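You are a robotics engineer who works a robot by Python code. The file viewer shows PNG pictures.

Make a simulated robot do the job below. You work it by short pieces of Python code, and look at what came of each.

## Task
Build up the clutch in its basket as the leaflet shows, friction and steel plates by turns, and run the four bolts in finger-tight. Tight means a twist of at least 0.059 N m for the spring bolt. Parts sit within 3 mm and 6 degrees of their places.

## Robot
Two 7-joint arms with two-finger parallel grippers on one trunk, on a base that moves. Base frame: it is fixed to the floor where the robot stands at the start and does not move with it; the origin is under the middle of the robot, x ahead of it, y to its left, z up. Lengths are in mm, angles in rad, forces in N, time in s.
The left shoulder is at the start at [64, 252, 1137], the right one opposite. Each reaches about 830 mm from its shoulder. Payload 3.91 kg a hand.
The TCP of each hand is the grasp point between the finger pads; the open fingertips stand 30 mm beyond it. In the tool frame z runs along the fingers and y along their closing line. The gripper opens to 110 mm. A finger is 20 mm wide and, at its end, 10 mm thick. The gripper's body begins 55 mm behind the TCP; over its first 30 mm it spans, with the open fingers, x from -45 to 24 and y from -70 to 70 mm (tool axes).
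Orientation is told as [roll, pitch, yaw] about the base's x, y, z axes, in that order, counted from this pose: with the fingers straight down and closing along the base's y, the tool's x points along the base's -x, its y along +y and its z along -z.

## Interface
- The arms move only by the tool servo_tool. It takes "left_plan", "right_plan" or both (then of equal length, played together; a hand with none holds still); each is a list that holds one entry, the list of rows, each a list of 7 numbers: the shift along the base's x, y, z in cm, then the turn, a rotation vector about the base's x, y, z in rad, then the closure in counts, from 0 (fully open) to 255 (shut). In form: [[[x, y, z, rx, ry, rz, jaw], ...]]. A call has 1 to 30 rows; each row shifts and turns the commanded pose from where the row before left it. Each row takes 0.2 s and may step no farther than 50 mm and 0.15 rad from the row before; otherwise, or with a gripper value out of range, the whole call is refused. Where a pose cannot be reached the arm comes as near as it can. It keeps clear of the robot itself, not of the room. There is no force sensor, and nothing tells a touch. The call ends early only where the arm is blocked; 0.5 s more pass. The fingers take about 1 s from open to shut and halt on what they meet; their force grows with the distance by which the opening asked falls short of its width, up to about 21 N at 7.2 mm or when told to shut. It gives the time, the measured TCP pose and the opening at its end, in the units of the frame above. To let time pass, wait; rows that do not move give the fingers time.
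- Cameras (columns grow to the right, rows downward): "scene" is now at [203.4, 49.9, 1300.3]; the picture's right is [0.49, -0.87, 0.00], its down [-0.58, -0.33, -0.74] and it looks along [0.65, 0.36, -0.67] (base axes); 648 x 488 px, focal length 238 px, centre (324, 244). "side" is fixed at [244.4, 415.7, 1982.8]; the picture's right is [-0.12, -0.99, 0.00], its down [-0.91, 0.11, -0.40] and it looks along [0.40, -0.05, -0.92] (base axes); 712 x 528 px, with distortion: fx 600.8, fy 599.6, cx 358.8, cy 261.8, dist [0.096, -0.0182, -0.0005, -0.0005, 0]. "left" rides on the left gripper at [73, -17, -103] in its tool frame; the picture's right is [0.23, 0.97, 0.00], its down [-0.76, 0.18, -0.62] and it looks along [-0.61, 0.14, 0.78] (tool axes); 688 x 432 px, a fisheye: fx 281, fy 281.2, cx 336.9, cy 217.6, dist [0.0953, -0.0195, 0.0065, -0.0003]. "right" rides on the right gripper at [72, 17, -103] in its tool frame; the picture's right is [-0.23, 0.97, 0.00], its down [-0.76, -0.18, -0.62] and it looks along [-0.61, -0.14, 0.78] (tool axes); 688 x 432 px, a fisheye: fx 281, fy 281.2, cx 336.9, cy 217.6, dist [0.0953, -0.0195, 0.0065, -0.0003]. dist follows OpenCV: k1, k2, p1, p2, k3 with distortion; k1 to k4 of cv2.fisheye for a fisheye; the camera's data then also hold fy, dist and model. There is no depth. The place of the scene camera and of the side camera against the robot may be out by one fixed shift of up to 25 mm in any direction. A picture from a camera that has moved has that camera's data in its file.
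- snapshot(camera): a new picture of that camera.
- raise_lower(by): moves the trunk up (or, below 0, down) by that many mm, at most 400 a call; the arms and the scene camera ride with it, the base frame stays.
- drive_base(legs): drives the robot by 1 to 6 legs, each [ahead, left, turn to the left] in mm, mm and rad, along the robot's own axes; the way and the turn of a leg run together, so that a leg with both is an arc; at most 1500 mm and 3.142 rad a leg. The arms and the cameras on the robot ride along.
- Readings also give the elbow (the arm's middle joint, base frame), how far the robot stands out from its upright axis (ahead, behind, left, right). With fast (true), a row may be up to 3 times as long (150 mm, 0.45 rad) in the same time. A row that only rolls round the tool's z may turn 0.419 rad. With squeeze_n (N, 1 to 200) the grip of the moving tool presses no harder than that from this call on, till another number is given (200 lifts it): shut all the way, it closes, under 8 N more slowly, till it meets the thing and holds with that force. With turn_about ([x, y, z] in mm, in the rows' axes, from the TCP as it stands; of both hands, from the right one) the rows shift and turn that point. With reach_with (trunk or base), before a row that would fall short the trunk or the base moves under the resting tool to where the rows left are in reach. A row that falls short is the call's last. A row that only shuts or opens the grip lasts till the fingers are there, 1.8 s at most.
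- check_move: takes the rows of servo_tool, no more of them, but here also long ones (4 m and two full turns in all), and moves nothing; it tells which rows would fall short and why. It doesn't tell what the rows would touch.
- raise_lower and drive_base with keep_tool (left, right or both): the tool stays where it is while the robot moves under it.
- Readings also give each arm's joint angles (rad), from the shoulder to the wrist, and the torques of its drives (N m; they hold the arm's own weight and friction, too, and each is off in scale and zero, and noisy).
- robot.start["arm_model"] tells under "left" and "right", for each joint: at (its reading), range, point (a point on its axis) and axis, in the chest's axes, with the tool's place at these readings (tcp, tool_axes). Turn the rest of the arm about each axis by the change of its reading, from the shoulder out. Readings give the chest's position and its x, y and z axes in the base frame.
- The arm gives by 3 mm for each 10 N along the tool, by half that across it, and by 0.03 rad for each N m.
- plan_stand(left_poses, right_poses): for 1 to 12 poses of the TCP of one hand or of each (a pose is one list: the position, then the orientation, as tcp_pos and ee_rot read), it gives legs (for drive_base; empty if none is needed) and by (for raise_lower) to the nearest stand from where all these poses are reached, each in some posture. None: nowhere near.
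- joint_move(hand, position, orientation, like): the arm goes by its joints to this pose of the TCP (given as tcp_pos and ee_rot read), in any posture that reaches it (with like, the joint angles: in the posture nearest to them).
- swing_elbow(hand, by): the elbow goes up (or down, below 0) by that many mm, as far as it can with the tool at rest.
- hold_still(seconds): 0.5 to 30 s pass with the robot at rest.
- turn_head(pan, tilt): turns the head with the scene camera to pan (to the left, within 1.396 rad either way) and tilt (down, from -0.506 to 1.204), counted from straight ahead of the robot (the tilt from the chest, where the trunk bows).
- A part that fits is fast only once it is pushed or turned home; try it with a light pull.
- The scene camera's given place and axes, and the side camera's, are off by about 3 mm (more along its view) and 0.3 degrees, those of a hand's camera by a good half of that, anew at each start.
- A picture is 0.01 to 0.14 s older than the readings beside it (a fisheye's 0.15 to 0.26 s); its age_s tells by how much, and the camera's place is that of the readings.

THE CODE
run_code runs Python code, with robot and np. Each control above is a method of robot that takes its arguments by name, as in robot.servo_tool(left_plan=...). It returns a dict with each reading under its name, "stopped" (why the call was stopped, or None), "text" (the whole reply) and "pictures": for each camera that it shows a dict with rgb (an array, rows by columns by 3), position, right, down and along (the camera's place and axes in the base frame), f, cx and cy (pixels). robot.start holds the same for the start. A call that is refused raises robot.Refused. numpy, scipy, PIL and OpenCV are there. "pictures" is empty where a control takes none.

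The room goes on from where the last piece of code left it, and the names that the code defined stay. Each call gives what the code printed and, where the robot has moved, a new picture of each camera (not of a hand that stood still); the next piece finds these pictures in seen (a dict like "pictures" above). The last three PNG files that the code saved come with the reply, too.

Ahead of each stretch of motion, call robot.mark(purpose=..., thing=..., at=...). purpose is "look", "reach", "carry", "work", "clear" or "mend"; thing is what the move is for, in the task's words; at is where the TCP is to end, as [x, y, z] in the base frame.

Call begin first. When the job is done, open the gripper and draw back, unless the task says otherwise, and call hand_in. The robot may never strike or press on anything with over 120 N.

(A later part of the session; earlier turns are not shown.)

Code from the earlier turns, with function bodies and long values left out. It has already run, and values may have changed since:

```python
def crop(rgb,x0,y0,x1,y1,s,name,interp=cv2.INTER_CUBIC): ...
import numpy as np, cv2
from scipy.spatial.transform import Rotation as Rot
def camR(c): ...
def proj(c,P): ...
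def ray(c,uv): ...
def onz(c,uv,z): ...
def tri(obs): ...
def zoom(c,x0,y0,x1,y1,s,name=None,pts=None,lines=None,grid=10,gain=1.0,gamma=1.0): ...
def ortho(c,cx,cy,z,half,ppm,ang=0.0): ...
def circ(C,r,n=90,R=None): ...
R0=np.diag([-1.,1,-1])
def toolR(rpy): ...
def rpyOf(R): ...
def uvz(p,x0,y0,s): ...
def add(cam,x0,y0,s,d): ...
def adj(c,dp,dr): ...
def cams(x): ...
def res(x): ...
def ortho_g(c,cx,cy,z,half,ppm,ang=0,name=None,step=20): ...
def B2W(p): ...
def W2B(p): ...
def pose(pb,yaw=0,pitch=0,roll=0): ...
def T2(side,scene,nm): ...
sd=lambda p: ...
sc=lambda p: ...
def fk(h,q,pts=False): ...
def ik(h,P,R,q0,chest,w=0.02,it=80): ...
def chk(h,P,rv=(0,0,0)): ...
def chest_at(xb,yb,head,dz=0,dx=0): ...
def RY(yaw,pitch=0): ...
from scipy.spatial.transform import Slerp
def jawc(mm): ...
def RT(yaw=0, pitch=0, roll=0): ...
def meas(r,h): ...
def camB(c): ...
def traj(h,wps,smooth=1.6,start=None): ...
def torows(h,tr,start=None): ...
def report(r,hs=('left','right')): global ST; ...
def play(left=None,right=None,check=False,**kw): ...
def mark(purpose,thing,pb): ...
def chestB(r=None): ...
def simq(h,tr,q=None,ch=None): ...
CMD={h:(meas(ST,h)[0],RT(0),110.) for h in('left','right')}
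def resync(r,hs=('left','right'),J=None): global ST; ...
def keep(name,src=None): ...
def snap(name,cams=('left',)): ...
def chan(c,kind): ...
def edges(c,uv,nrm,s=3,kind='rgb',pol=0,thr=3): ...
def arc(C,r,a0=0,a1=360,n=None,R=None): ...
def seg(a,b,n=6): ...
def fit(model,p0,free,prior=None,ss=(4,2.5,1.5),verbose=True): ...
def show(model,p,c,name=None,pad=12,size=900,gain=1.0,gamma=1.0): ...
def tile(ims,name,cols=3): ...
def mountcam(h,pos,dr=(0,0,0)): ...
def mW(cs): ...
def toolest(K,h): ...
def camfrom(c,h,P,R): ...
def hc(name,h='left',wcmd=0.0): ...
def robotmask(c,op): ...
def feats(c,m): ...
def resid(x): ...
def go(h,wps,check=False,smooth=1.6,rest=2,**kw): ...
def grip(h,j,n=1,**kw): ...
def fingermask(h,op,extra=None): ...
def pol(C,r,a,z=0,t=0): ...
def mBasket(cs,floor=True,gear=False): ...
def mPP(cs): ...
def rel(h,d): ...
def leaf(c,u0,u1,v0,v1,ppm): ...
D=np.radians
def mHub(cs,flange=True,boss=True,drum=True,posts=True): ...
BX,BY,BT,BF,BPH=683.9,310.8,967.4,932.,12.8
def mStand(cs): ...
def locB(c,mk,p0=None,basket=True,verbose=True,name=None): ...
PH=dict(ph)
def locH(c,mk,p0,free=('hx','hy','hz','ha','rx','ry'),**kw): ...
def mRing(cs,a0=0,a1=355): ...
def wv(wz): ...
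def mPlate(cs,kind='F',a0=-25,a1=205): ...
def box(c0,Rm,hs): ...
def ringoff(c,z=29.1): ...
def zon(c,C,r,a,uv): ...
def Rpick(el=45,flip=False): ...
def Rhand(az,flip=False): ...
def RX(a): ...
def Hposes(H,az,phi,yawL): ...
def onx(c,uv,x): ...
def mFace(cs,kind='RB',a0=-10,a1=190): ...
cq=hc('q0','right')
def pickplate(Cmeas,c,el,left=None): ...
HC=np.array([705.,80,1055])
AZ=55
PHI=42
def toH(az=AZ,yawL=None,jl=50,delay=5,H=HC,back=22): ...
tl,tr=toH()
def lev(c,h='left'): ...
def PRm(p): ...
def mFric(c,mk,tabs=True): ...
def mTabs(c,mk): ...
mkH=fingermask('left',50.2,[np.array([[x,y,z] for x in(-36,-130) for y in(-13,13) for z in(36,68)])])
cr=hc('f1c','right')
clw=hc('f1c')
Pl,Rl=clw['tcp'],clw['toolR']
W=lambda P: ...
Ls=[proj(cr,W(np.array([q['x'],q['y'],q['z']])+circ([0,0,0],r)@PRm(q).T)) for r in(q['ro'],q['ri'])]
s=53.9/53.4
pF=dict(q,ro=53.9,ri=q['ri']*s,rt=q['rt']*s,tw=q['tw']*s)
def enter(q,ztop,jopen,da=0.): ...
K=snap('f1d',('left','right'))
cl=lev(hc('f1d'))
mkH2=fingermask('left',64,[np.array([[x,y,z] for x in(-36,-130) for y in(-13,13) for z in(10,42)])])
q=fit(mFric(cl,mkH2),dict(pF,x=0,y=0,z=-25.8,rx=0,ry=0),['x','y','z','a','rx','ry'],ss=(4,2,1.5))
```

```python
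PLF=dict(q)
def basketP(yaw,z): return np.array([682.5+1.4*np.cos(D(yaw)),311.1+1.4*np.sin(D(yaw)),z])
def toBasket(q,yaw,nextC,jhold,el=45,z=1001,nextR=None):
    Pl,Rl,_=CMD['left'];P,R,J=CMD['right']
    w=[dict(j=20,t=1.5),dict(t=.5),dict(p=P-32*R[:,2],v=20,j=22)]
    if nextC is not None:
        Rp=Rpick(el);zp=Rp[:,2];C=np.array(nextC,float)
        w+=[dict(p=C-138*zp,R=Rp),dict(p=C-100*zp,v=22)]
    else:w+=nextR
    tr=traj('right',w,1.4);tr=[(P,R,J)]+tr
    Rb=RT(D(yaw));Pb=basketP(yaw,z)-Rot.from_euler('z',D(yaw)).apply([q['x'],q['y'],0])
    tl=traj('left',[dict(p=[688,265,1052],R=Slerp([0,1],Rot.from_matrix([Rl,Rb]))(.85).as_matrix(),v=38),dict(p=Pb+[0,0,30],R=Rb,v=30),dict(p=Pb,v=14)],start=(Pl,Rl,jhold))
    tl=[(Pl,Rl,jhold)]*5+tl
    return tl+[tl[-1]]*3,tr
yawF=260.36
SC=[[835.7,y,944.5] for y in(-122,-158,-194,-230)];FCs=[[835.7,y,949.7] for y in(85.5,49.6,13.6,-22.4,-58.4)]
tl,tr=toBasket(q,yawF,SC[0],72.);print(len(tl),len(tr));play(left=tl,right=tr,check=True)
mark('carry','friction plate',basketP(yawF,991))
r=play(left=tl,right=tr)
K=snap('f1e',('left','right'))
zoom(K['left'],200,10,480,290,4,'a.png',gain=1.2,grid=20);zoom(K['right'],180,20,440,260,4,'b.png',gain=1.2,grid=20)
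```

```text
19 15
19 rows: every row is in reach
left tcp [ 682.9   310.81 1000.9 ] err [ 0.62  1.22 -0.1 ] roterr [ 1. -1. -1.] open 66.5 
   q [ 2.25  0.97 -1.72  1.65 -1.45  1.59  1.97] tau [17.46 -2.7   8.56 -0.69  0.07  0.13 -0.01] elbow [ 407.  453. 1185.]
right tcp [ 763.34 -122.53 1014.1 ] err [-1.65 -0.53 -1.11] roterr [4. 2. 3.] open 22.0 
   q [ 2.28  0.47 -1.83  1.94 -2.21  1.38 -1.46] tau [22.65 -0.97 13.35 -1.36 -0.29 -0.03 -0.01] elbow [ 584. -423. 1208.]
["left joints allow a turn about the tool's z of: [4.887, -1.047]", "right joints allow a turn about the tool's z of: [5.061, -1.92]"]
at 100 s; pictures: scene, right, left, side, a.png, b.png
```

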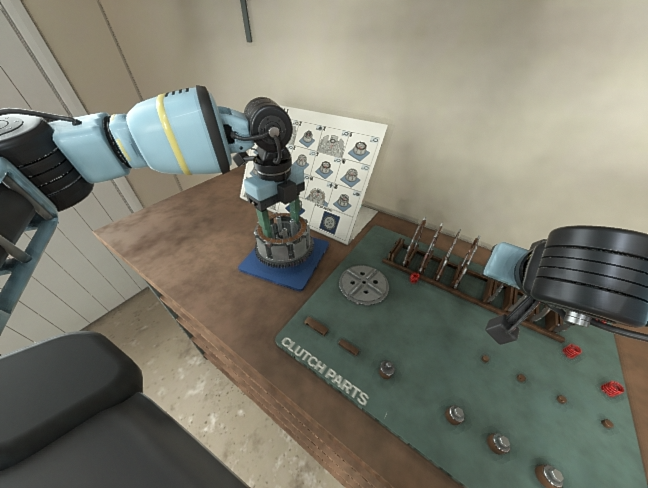

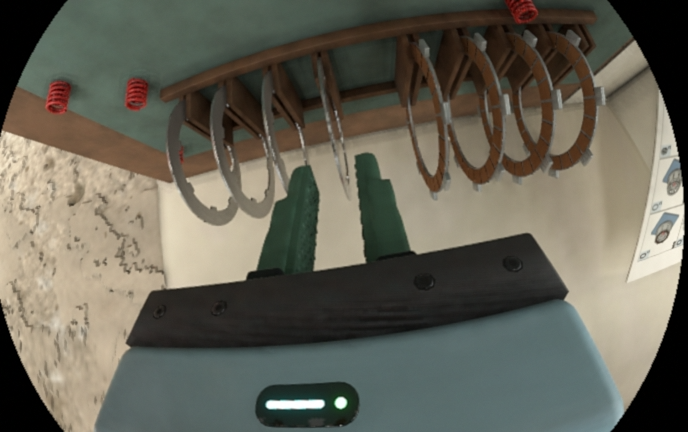

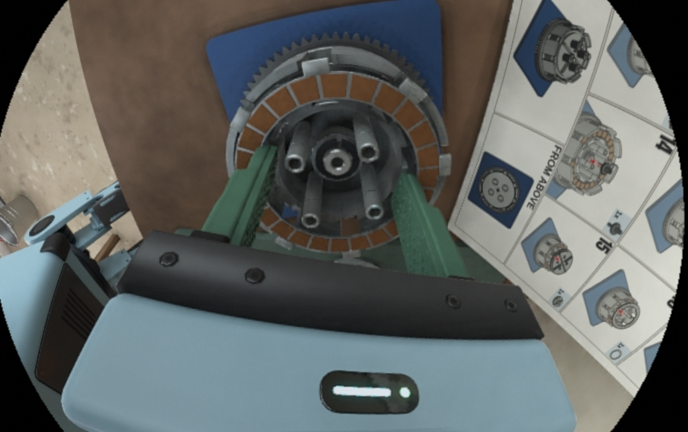

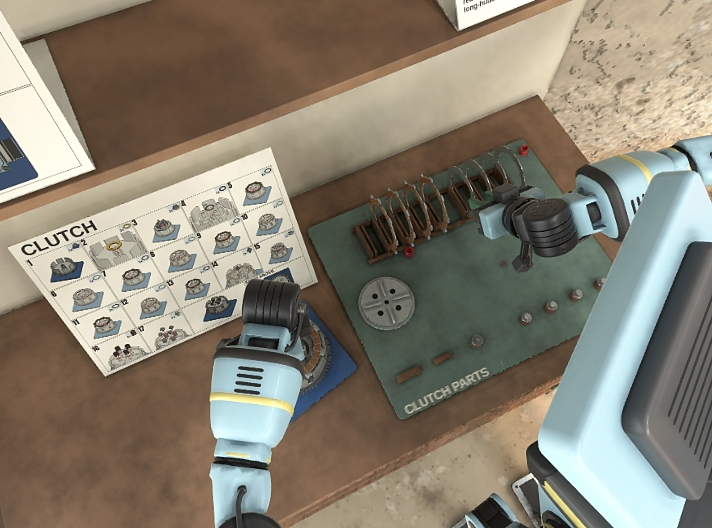

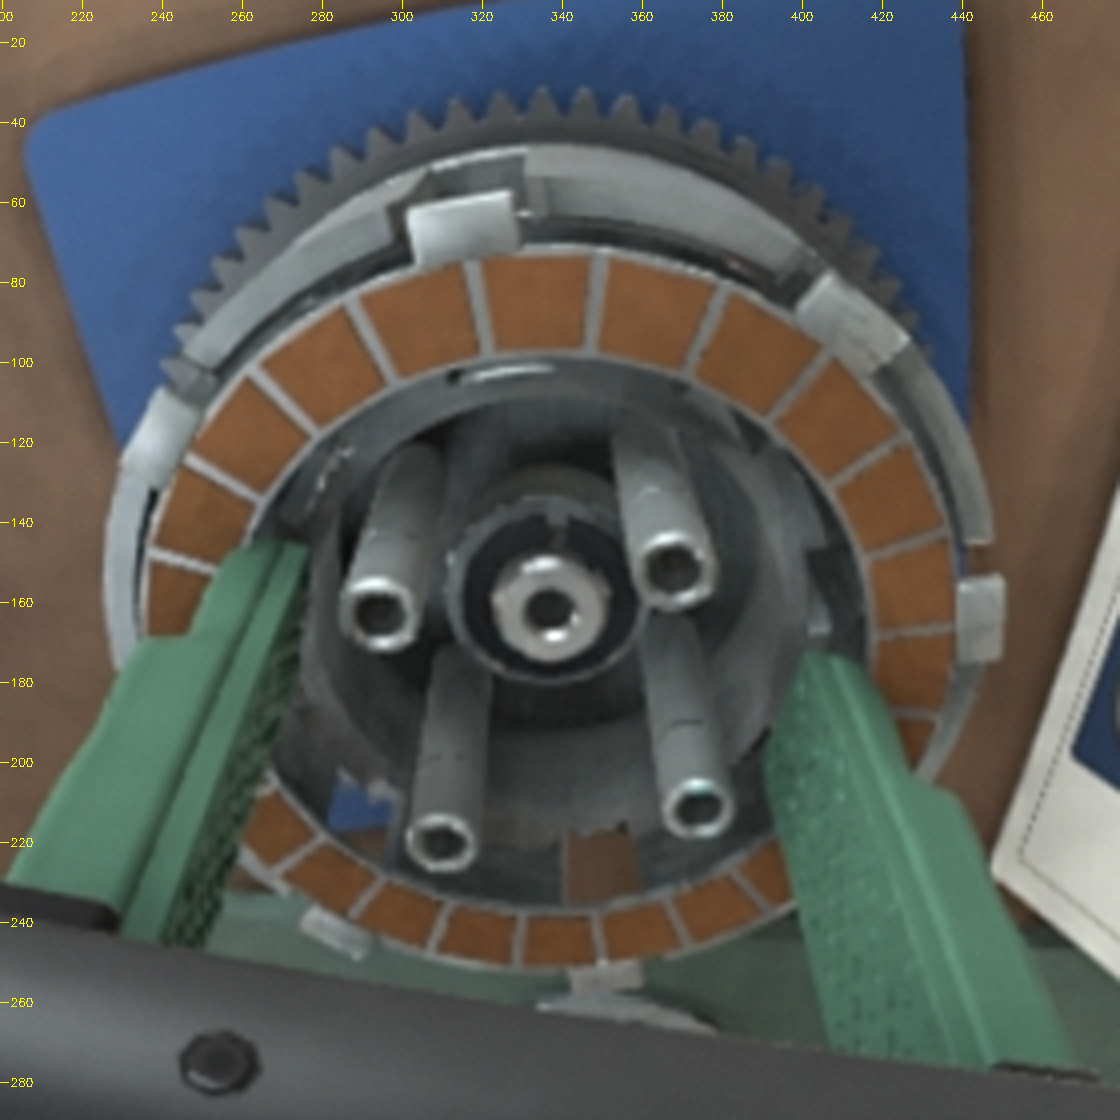

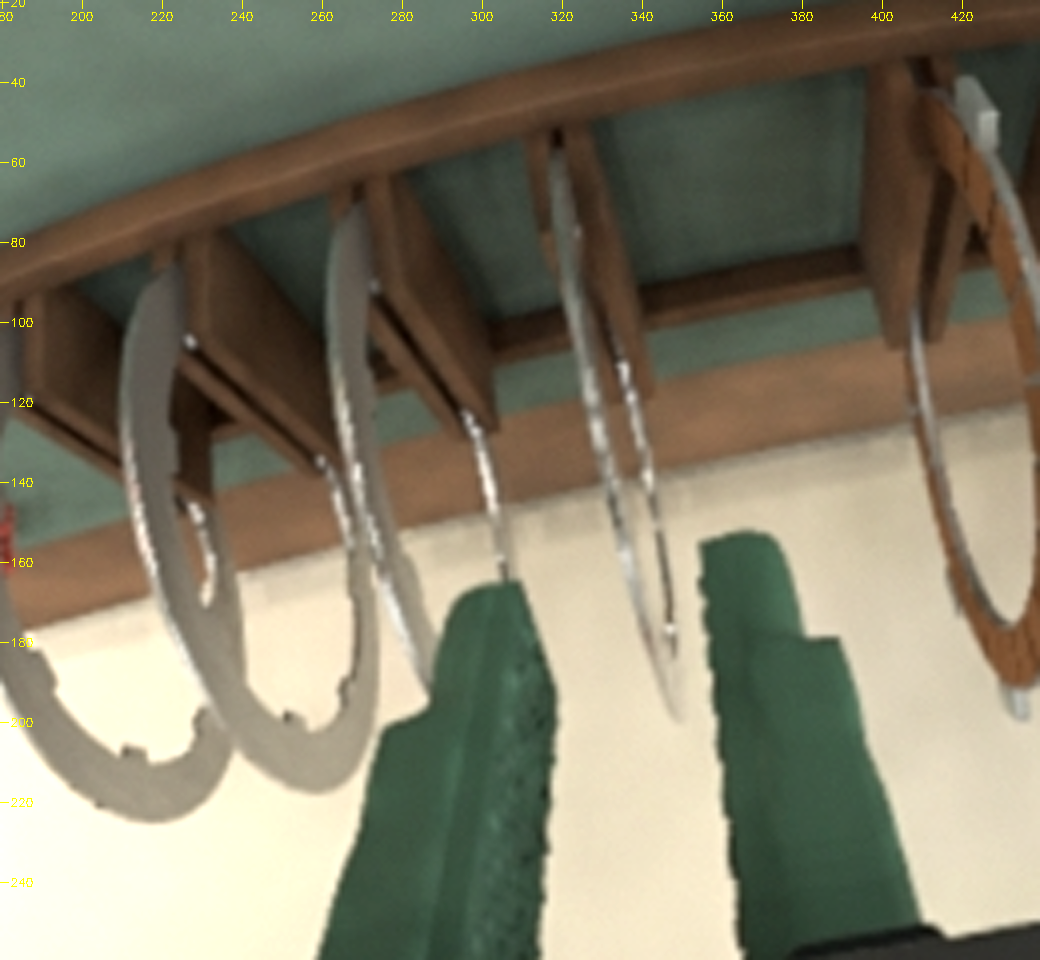

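```python
def mPosts(c,mk):
    v=np.degrees(np.arctan2(c['position'][1]-311,c['position'][0]-682.5))
    def m(p):
        L=[];o=dict(mask=mk,thr=6,kind='gray')
        for k in range(4):
            C=pol([p['hx'],p['hy']],PH['pr'],p['ha']+45+90*k,p['hz']+PH['pz'])
            L.append((c,arc(C,PH['po'],v+100,v+260,10),o));L.append((c,arc(C,PH['pi'],0,340,18),o))
        return L
    return m
def locP(c,mk,p0,free=('hx','hy','hz','ha')):
    return fit(mPosts(c,mk),p0,list(free),ss=(3,2,1.5))
def ringmask(c,mk,C,r0,r1):
    def f(uv):
        P=onz(c,uv,C[2]);r=np.hypot(*(np.atleast_2d(P)[:,:2]-C[:2]).T);return mk(uv)&((r<r0)|(r>r1))
    return f
def placeinfo(name,kind,op,pl,show_=True):
    c=hc(name);mk=fingermask('left',op);yaw=np.degrees(np.arctan2(-c['toolR'][1,0],-c['toolR'][0,0]))
    M=(mFric if kind=='F' else mSteel)(c,mk)
    C=c['tcp']+c['toolR']@R0@[pl['x'],pl['y'],pl['z']]
    q=fit(M,dict(pl,x=C[0],y=C[1],z=C[2],a=pl['a']+yaw,rx=0,ry=0),['x','y','z','a','rx','ry'],ss=(3,2,1.5))
    C=np.array([q['x'],q['y'],q['z']]);b0=basketP(yaw,0)
    qb=locB(c,ringmask(c,mk,C,39,56.5),dict(x=b0[0],y=b0[1]))
    qp=locP(c,mk,dict(hx=qb['x'],hy=qb['y'],hz=qb['zt']-33.6,ha=BPH))
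    qp2=locP(c,mk,dict(qp,hz=qb['zt']-33.6),('hx','hy','ha'))
    da=lambda a,b:(a-b+22.5)%45-22.5
    print('basket-plate %.2f %.2f  posts-plate %.2f %.2f  dang basket %.2f hub %.2f  plate top over rim %.2f  tips over drum %.2f'%(qb['x']-C[0],qb['y']-C[1],qp2['hx']-C[0],qp2['hy']-C[1],da(qb['sa'],q['a']),da(qp2['ha'],q['a']),C[2]-qb['zt'],c['tcp'][2]-30-(qb['zt']-7.7)))
    if show_:show(lambda p:M(q)+mPosts(c,mk)(qp2),None,c,'a.png',gain=1.2,size=1000,pad=22)
    return dict(c=c,q=q,qb=qb,qp=qp2,db=np.array([qb['x']-C[0],qb['y']-C[1]]),dh=np.array([qp2['hx']-C[0],qp2['hy']-C[1]]),ab=da(qb['sa'],q['a']),ah=da(qp2['ha'],q['a']),gap=c['tcp'][2]-30-(qb['zt']-7.7))
I=placeinfo('f1e','F',66.5,PLF)
c=cs1=hc('f1e','right')
def orthoY(c,y,xc,zc,half,ppm):
    g=(np.arange(int(2*half*ppm))+.5)/ppm-half;U,V=np.meshgrid(g,g)
    uv=proj(c,np.stack([xc+U.ravel(),np.full(U.size,y),zc-V.ravel()],1)).reshape(U.shape+(2,)).astype(np.float32)
    im=cv2.remap(np.ascontiguousarray(c['rgb']),uv[...,0],uv[...,1],cv2.INTER_CUBIC);n=int(half*ppm)
    for r in(42,54):cv2.circle(im,(n,n),int(r*ppm),(255,0,0),1,cv2.LINE_AA)
    for a in np.arange(0,360,22.5):cv2.line(im,(int(n+30*ppm*np.cos(D(a))),int(n-30*ppm*np.sin(D(a)))),(int(n+36*ppm*np.cos(D(a))),int(n-36*ppm*np.sin(D(a)))),(0,255,0) if a%45==0 else (0,0,255),1)
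    return im
tile([orthoY(c,-229.5,835.7,944.5,65,5),orthoY(cq,-231,835.7,944.5,65,5)],'b.png')
def rimy(c,uv,xc,zc,r=54):
    d=ray(c,uv)[0];p=c['position'];a=d[[0,2]];b=p[[0,2]]-[xc,zc];t=(-a@b-np.sqrt((a@b)**2-(a@a)*(b@b-r*r)))/(a@a);return p+t*d
for uv in[(328.3,126),(335.5,157),(323,100)]:print(rimy(c,uv,835.7,944.5))
```

```text
n 196 med|r| 0.13 x=682.86(0.02) y=310.69(0.03) z=976.02(0.08) a=-77.35(0.04) rx=0.38(0.08) ry=-0.17(0.10)
n 87 med|r| 0.15 x=683.16(0.04) y=309.49(0.03) zt=967.20(0.12) sa=12.88(0.06)
n 109 med|r| 0.28 hx=682.81(0.03) hy=309.79(0.09) hz=933.89(0.14) ha=12.58(0.07)
n 109 med|r| 0.29 hx=682.82(0.03) hy=309.60(0.03) ha=12.58(0.07)
basket-plate 0.30 -1.20  posts-plate -0.04 -1.09  dang basket 0.23 hub -0.08  plate top over rim 8.82  tips over drum 11.54
[ 785.55 -121.96  964.51]
[ 794.99 -122.04  979.98]
[ 781.95 -121.94  949.67]
at 100 s; pictures: a.png, b.png
```

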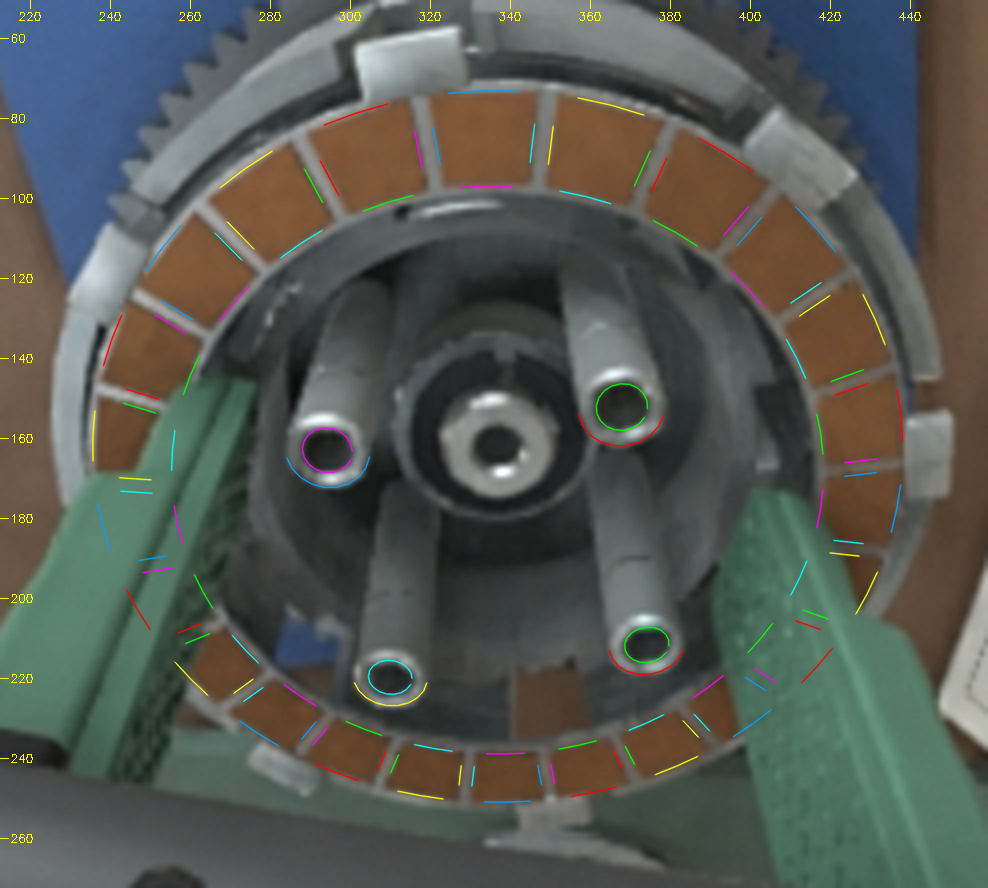

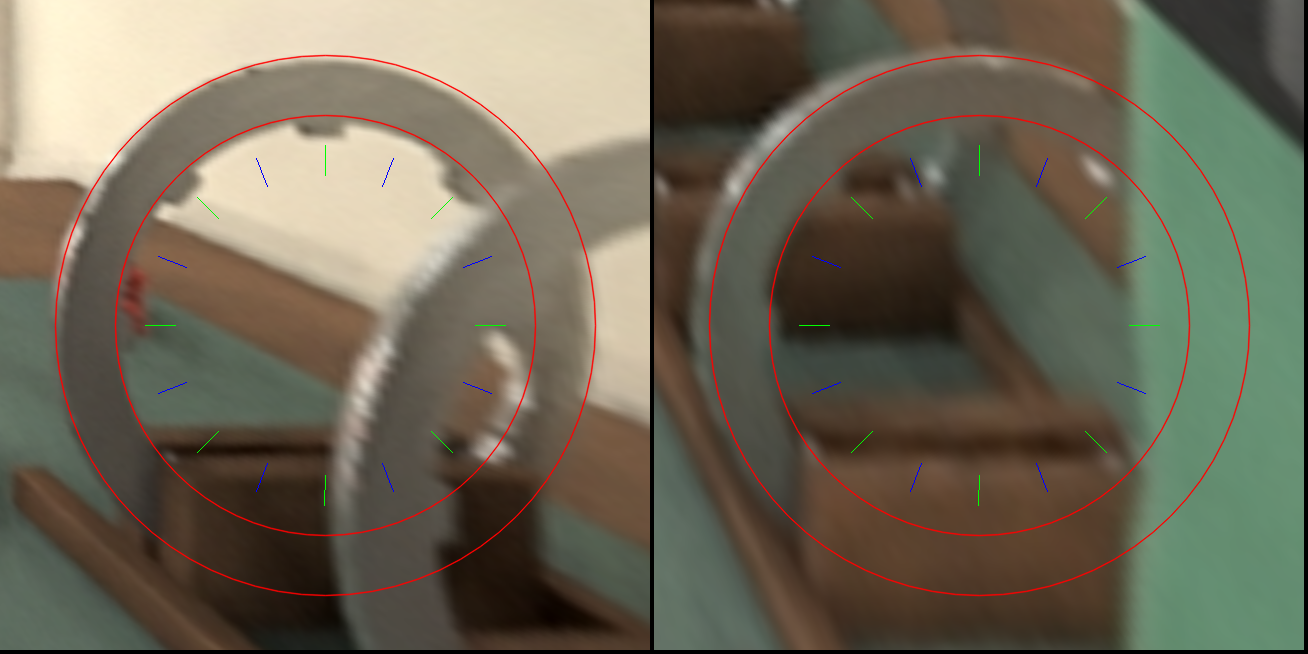

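```python
def lowerL(I,kind,gap=0.9):
    P,R,J=CMD['left'];d=(I['db']+I['dh'])/2 if kind=='F' else (.3*I['db']+.7*I['dh']);a=I['ab'] if kind=='F' else I['ah']
    Rn=Rot.from_euler('z',D(a)).as_matrix()@R
    t=traj('left',[dict(p=P+[d[0],d[1],-2],R=Rn,t=1.3),dict(p=P+[d[0],d[1],-(I['gap']-gap)],v=3.5)],1.2)
    return t+[t[-1]]*3
r=play(left=lowerL(I,'F'),right=pickplate([835.3,-122,944],cs1,45))
K=snap('f1f',('left','right'))
I=placeinfo('f1f','F',66.5,PLF)
```

```text
left tcp [682.89 309.23 991.1 ] err [0.48 0.78 0.74] roterr [ 1. -1. -5.] open 66.5 
   q [ 2.23  0.97 -1.73  1.65 -1.46  1.57  1.98] tau [16.66 -2.62  7.64 -0.33  0.15  0.   -0.02] elbow [ 410.  450. 1179.]
right tcp [ 786.28 -120.31  994.5 ] err [0.11 1.17 0.55] roterr [-0. -2. -0.] open 0.9 
   q [ 2.24  0.45 -1.85  1.86 -2.26  1.33 -1.48] tau [20.92 -1.47 12.83 -1.16 -0.01 -0.25  0.04] elbow [ 588. -416. 1196.]
["left joints allow a turn about the tool's z of: [4.887, -1.047]", "right joints allow a turn about the tool's z of: [5.061, -1.92]"]
n 193 med|r| 0.15 x=682.19(0.03) y=309.50(0.04) z=966.38(0.08) a=-77.39(0.04) rx=0.41(0.08) ry=-0.20(0.10)
n 90 med|r| 0.18 x=682.19(0.03) y=308.89(0.03) zt=966.91(0.09) sa=12.66(0.06)
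n 111 med|r| 0.32 hx=681.86(0.03) hy=309.40(0.10) hz=933.43(0.14) ha=12.70(0.07)
n 110 med|r| 0.30 hx=681.87(0.03) hy=309.31(0.03) ha=12.68(0.07)
basket-plate 0.00 -0.60  posts-plate -0.32 -0.19  dang basket 0.06 hub 0.08  plate top over rim -0.53  tips over drum 2.15
at 101 s; pictures: scene, right, left, side, a.png
```

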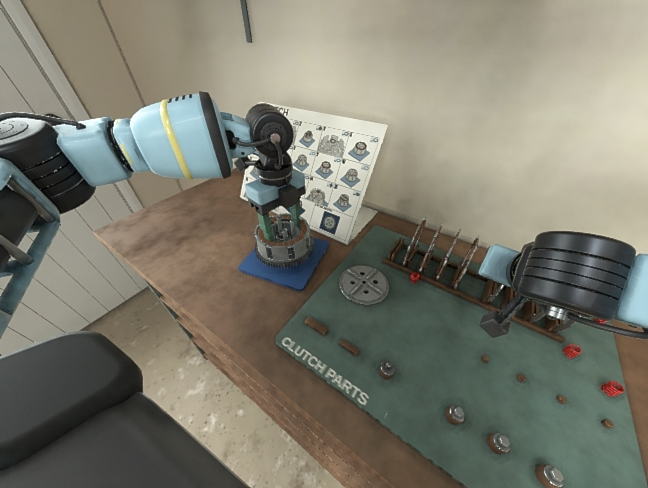

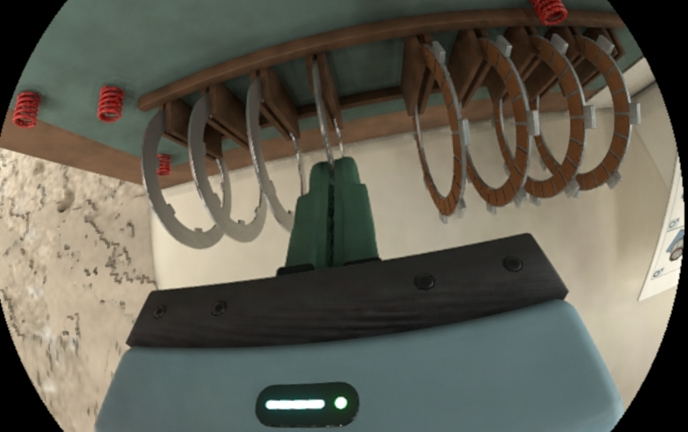

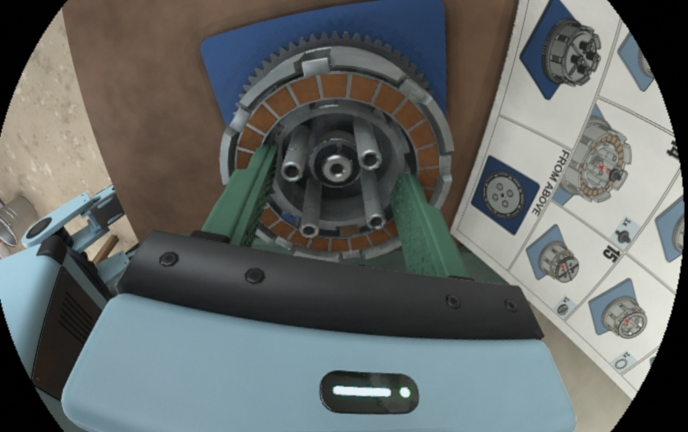

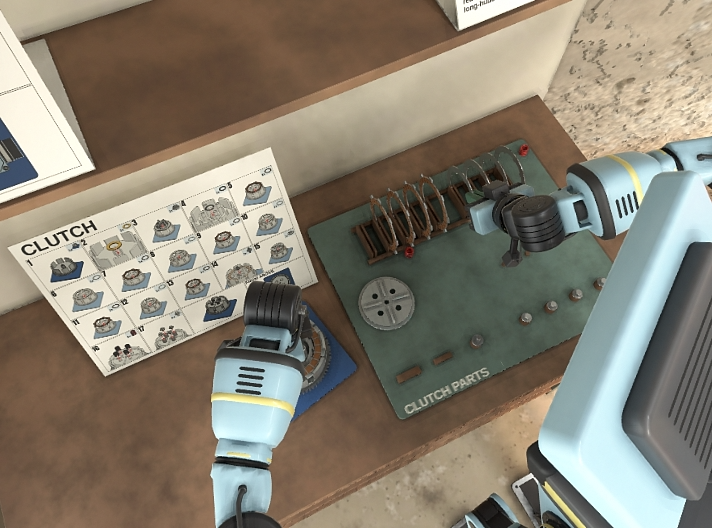

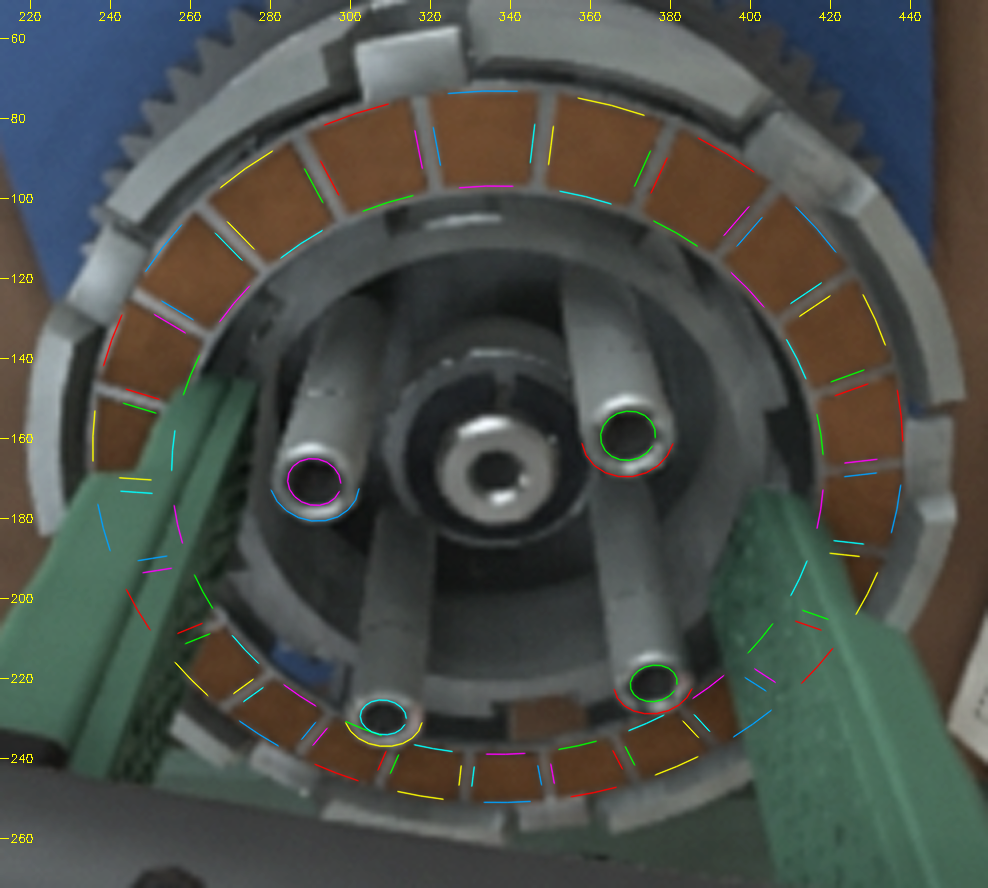

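```python
def releaseL(I,kind,j,gap=1.0):
    P,R,J=CMD['left'];d=(I['db']+I['dh'])/2 if kind=='F' else (.3*I['db']+.7*I['dh']);a=I['ab'] if kind=='F' else I['ah']
    Rn=Rot.from_euler('z',D(a)).as_matrix()@R;Pn=P+[d[0],d[1],-max(0,I['gap']-gap)]
    return [(Pn,Rn,J)]*3+[(Pn,Rn,j)]*4
r=play(left=releaseL(I,'F',61.))
def seatinfo(name,kind,op,ztop,pl,show_=True):
    c=hc(name);mk=fingermask('left',op);yaw=np.degrees(np.arctan2(-c['toolR'][1,0],-c['toolR'][0,0]));b0=basketP(yaw,0)
    qb=locB(c,mk,dict(x=b0[0],y=b0[1]));dz=qb['zt']-967.4
    L=[proj(c,circ([qb['x'],qb['y'],ztop+dz],r)) for r in(pl['ro'],pl['ri'])]
    a=zoom(c,215,35,465,275,4,gain=1.4);b=zoom(c,215,35,465,275,4,lines=L,gain=1.4);tile([a,b],'a.png')
    return c,qb
K=snap('f1g');c,qb=seatinfo('f1g','F',61,940.5,PLF)
```

```text
left tcp [681.9  308.82 991.6 ] err [-0.35  0.77  2.38] roterr [ 3. -0. -2.] open 63.0 
   q [ 2.23  0.97 -1.73  1.65 -1.46  1.57  1.99] tau [14.64 -2.91  6.64 -0.77  0.25  0.22 -0.03] elbow [ 410.  450. 1179.]
["left joints allow a turn about the tool's z of: [4.887, -1.047]"]
n 113 med|r| 0.17 x=682.18(0.03) y=310.03(0.03) zt=967.55(0.08) sa=12.68(0.06)
at 103 s; pictures: scene, left, side
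```

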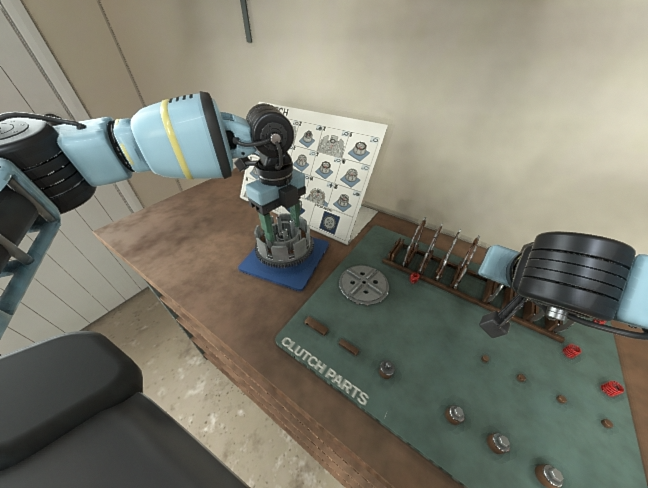

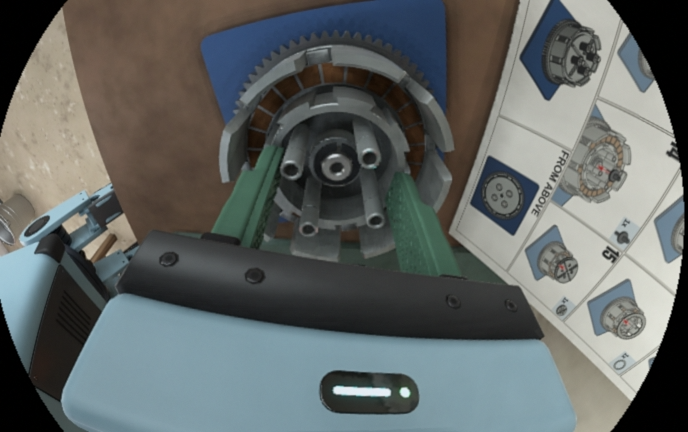

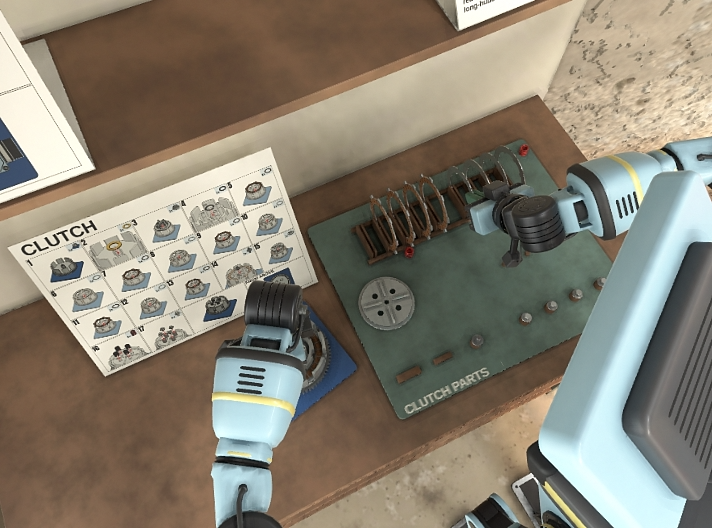

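```python
def mFricSeat(c,mk,qb):
    C=np.array([qb['x'],qb['y']])
    def vis(P):
        cp=c['position'];ok=np.ones(len(P),bool)
        for z in np.linspace(P[0,2]+2,967.4,10):
            Q=P+(cp-P)*((z-P[:,2])/(cp[2]-P[:,2]))[:,None];r=np.hypot(*(Q[:,:2]-C).T)
            ok&=(r<56.3)
            if z<961.5:ok&=r>41.8
            ok&=r>31
        return ok
    base=mFric(c,mk)
    def m(p):
        return [(cc,cv,dict(o,mask=(lambda uv,v=v:v&mk(uv)))) for (cc,cv,o),v in zip(base(p),m.V)]
    def setup(p):m.V=[vis(cv) for _,cv,_ in base(p)]
    m.setup=setup;return m
def seatF(name,op,z0,out):
    c=hc(name);mk=fingermask('left',op);yaw=np.degrees(np.arctan2(-c['toolR'][1,0],-c['toolR'][0,0]));b0=basketP(yaw,0)
    qb=locB(c,mk,dict(x=b0[0],y=b0[1]));dz=qb['zt']-967.4
    m=mFricSeat(c,mk,qb);p=dict(PLF,x=qb['x'],y=qb['y'],z=z0+dz,a=BPH,rx=0,ry=0);m.setup(p)
    q=fit(m,p,['x','y','z','a'],prior=dict(x=1,y=1),ss=(4,2.5,1.5));print('plate top z %.1f off %.1f %.1f'%(q['z']-dz,q['x']-qb['x'],q['y']-qb['y']))
    L=[proj(c,cv[v]) for (_,cv,_),v in zip(m(q),m.V) if v.sum()>1]
    zoom(c,215,35,465,275,5,out,lines=L,gain=1.5);return q
q=seatF('f1g',63,940.5,'s1.png')
```

```text
n 111 med|r| 0.17 x=682.18(0.03) y=310.04(0.03) zt=967.55(0.08) sa=12.68(0.06)
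n 119 med|r| 0.16 x=681.60(0.04) y=311.07(0.05) z=940.43(0.13) a=13.10(0.05)
plate top z 940.3 off -0.6 1.0
at 103 s; pictures: s1.png
```

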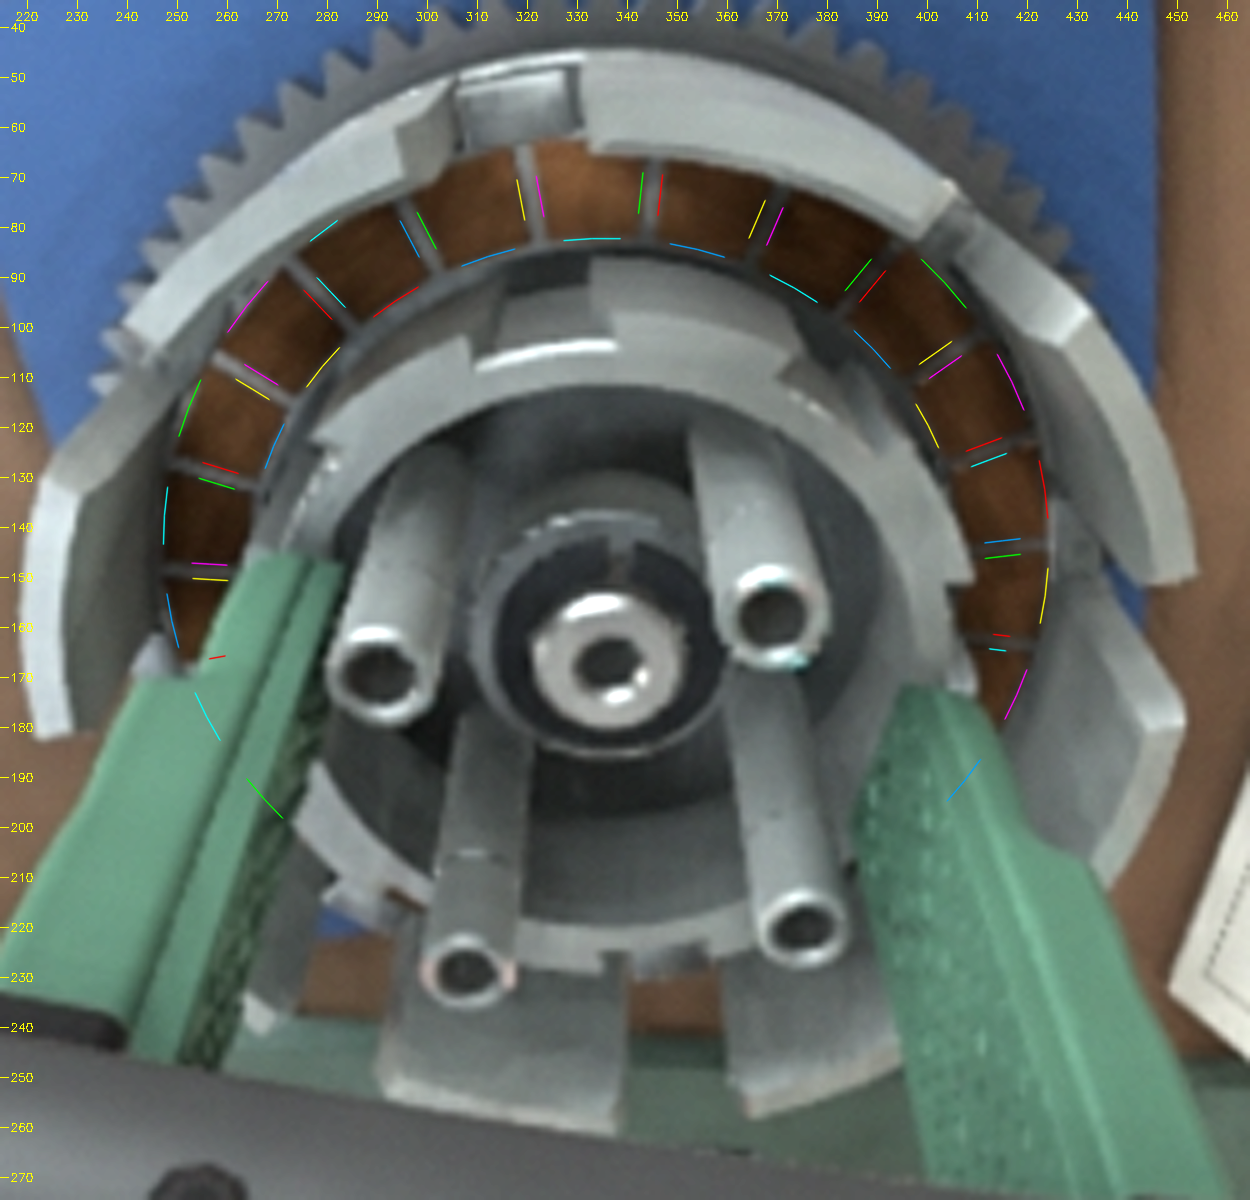

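```python
RACK={'F2':FCs[1],'F3':FCs[2],'F4':FCs[3],'F5':FCs[4],'S2':SC[1],'S3':SC[2],'S4':SC[3]}
def clear_rack(tr,held=True):
    m=1e9
    for P,R,J in tr:
        pts=[P+R@[x,y,z] for x in(-10,10) for y in(-J/2-10,J/2+10) for z in(30,0)]+[P+R@[x,y,-55] for x in(-45,-10,24) for y in np.linspace(-70,70,9)]+[P+R@[85,17,-100]]
        if held:pts+=[P+R@[60*np.cos(a),0,70+60*np.sin(a)] for a in np.linspace(0,6.28,36)]
        pts=np.array(pts)
        for k,C in RACK.items():
            r=np.hypot(pts[:,0]-C[0],pts[:,2]-C[2]);m=min(m,np.hypot(np.maximum(r-(60 if k[0]=='F' else 54),0),np.abs(pts[:,1]-C[1])).min())
    return m
def toH(jl=50,az=AZ,H=HC,back=22,left_from_basket=True):
    P,R,J=CMD['right'];(pr_,Rr),(pl_,Rl)=Hposes(H,az,PHI,az+180)
    C0=P+70*R[:,2];sl=Slerp([0,1],Rot.from_matrix([R,Rr]))
    def wp(C,s,**k):Rs=sl(s).as_matrix();return dict(p=np.array(C)-70*Rs[:,2],R=Rs,**k)
    tr=traj('right',[wp(C0+[-1,0,22],0,v=12),wp(C0+[-22,0,62],0,v=28),wp([748,C0[1]+.15*(H[1]-C0[1]),1058],.15,v=40),wp(H,1,v=38)])
    n=-Rl[:,2];Pl,R0l,Jl=CMD['left']
    w=[dict(p=Pl+[0,0,12],v=10),dict(p=[Pl[0],Pl[1],1032],v=22)] if left_from_basket else []
    tl=traj('left',w+[dict(p=H+(30+back+25)*n+[0,40,0],R=Slerp([0,1],Rot.from_matrix([R0l,Rl]))(.85).as_matrix(),j=jl,v=38),dict(p=H+(30+back)*n,R=Rl,v=25)])
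    tl=[CMD['left']]*max(0,len(tr)+1-len(tl))+tl
    print('rack clearance',round(clear_rack(tr),1),len(tl),len(tr))
    return tl+[tl[-1]]*3,tr
tl,tr=toH(44);play(left=tl,right=tr,check=True)
mark('carry','steel plate',tr[-1][0])
r=play(left=tl,right=tr)
K=snap('s1c',('left','right'))
zoom(K['left'],200,30,480,290,4,'a.png',gain=1.2,grid=20);zoom(K['right'],285,45,405,210,7,'b.png',gain=1.2)
```

```text
rack clearance 21.6 14 13
17 rows: every row is in reach
left tcp [ 704.95  114.63 1094.5 ] err [-0.05 -0.16  0.86] roterr [ 3. -2. -6.] open 44.4 
   q [ 2.14  0.79 -1.42  1.58 -0.94  1.31  1.65] tau [18.73 -0.75  8.7  -0.24  0.5  -0.36 -0.01] elbow [ 456.  414. 1162.]
right tcp [ 664.11   37.16 1094.2 ] err [-0.74 -0.22  0.83] roterr [ 0. -3. -1.] open 0.9 
   q [ 2.17  0.35 -1.5   2.06 -2.3   1.12 -0.85] tau [21.31 -1.48 14.24 -1.57 -0.42 -0.29  0.01] elbow [ 598. -382. 1180.]
["left joints allow a turn about the tool's z of: [4.712, -1.92]", "right joints allow a turn about the tool's z of: [4.712, -2.967]"]
at 107 s; pictures: scene, right, left, side, a.png, b.png
```

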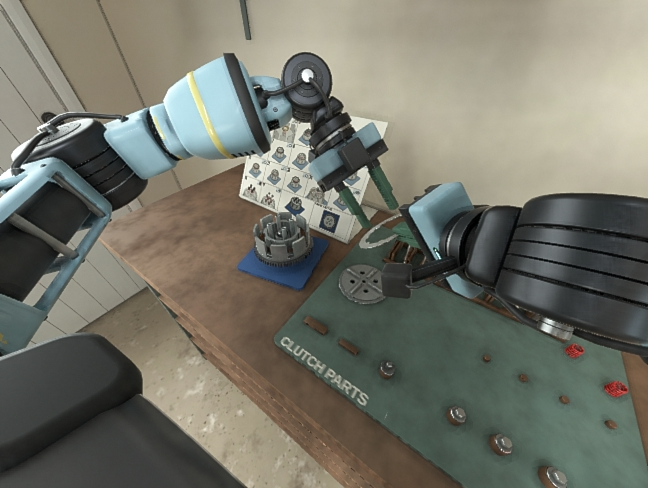

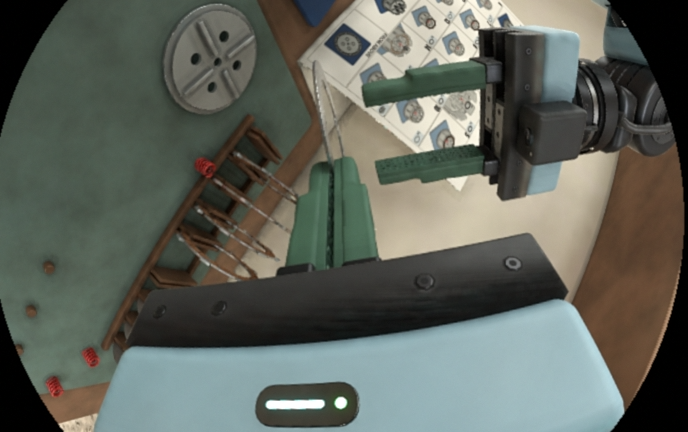

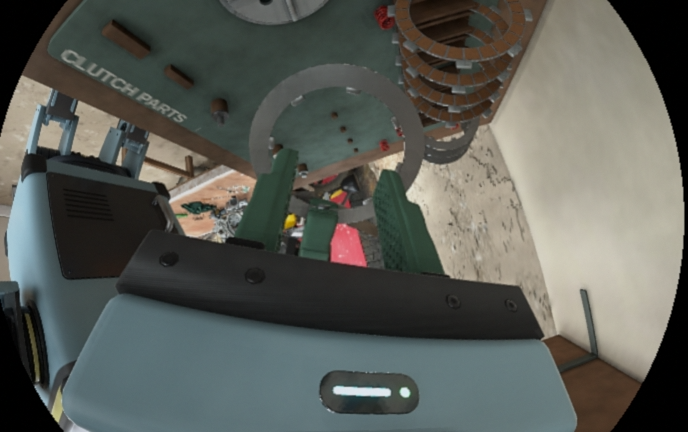

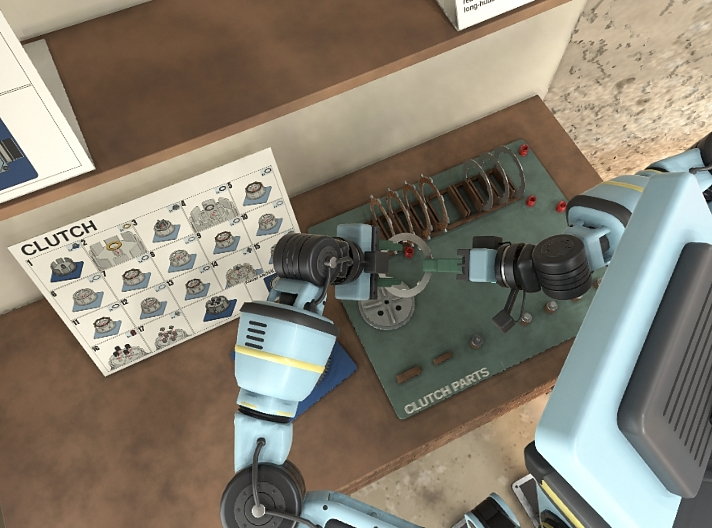

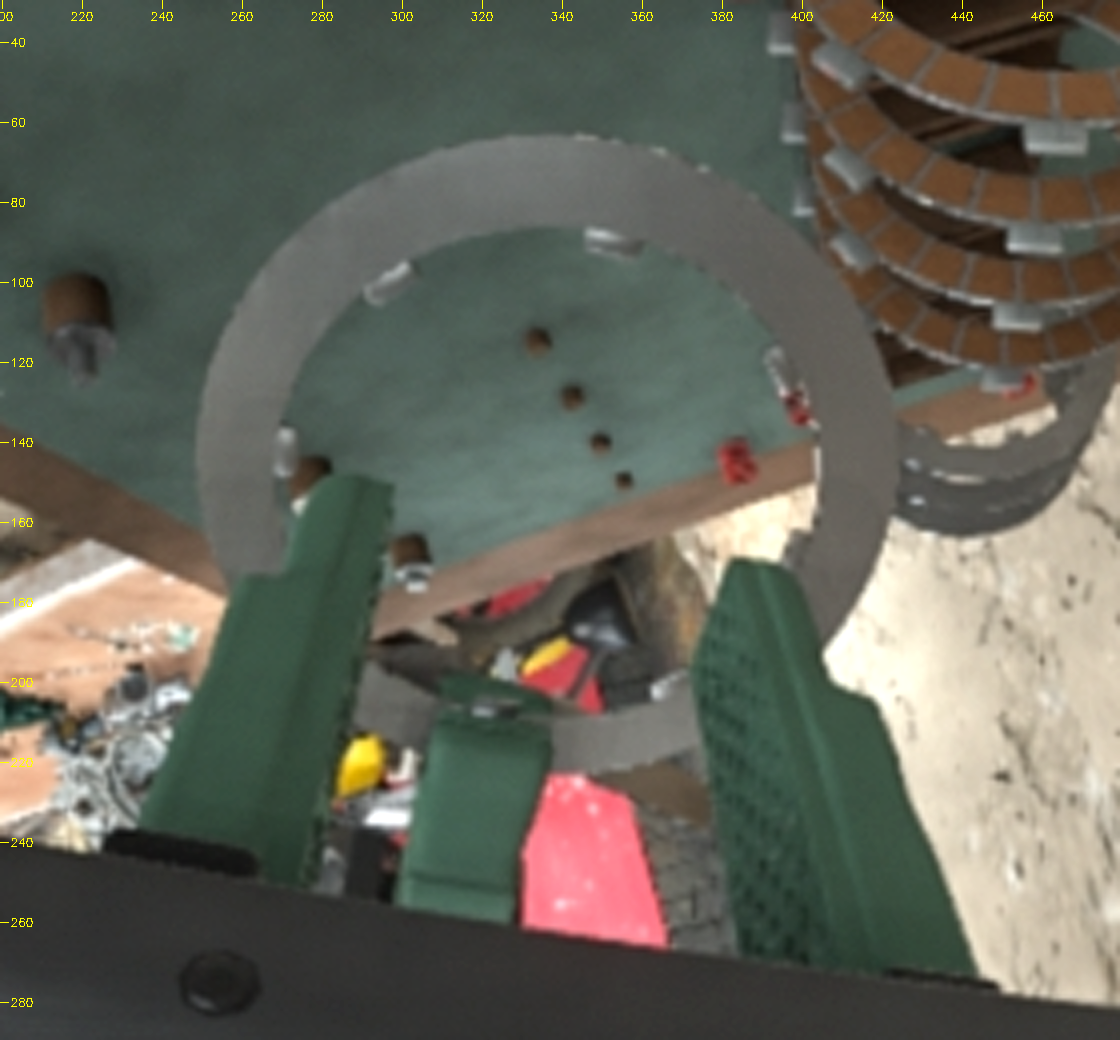

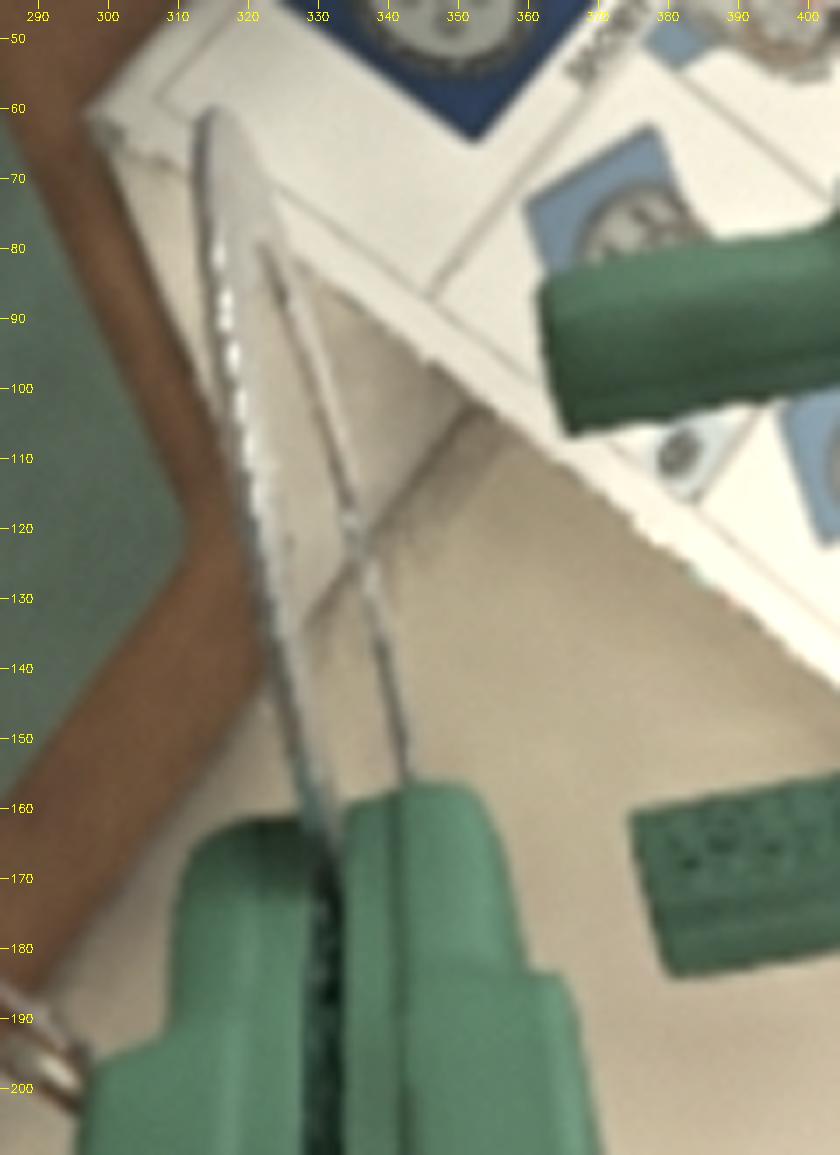

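```python
def mSteel(c,mk,teeth=True):
    def m(p):
        Rr=PRm(p);O=np.array([p['x'],p['y'],p['z']]);T=lambda P:O+np.asarray(P)@Rr.T;L=[];o=dict(mask=mk,thr=4)
        if not hasattr(m,'cam'):m.cam=(c['position']-O)[:2].copy()
        def zs(P,outer):
            P=np.array(P);u=P[:,:2]/np.linalg.norm(P[:,:2],axis=1,keepdims=True);facing=np.sum(u*(m.cam-P[:,:2]),1)>0
            P[:,2]=np.where(facing==outer,-1.6,0);return P
        for k in range(8):
            a=p['a']+45*k
            L.append((c,T(zs(arc([0,0,0],p['ro'],a+2,a+43,10),True)),o))
            L.append((c,T(zs(arc([0,0,0],p['ri'],a+11,a+34,7),False)),o))
            if teeth:
                L+=[(c,T([pol([0,0],r,a,-.8,s*p['tw']) for r in(39.9,40.6,41.3)]),dict(o,s=2)) for s in(-1,1)]
                L+=[(c,T(zs([pol([0,0],p['rt'],a,0,t) for t in(-2,0,2)],False)),dict(o,s=2))]
        return L
    return m
cd=lev(hc('f1d'))
qq=fit(lambda p:mSteel(cd,mkH2,False)(p),dict(PLF,a=0,ro=54.4,ri=42.6),['ro','ri'],ss=(1.5,1))
cl=lev(hc('s1c'));mkH=fingermask('left',44.4,[np.array([[x,y,z] for x in(-36,-130) for y in(-13,13) for z in(36,68)])])
pS=dict(x=-1,y=0,z=-52.6,rx=0,ry=0,a=0,ro=54.4,ri=42.6,rt=38.8,tw=4.4)
q=fit(mSteel(cl,mkH,False),pS,['x','y'],ss=(5,4,3))
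q=fit(mSteel(cl,mkH),q,['x','y','a','rx','ry','ro','ri','rt','tw'],ss=(3,2,1.5))
show(mSteel(cl,mkH),q,cl,'a.png',gain=1.3,size=1100)
```

```text
n 57 med|r| 0.28 ro=54.01(0.04) ri=42.41(0.04)
n 79 med|r| 0.51 x=0.40(0.05) y=-0.32(0.05)
n 121 med|r| 0.24 x=-0.18(0.04) y=-0.45(0.04) a=0.43(0.07) rx=-0.68(0.17) ry=0.14(0.17) ro=54.01(0.04) ri=41.92(0.05) rt=38.57(0.07) tw=4.03(0.04)
at 107 s; pictures: a.png
```

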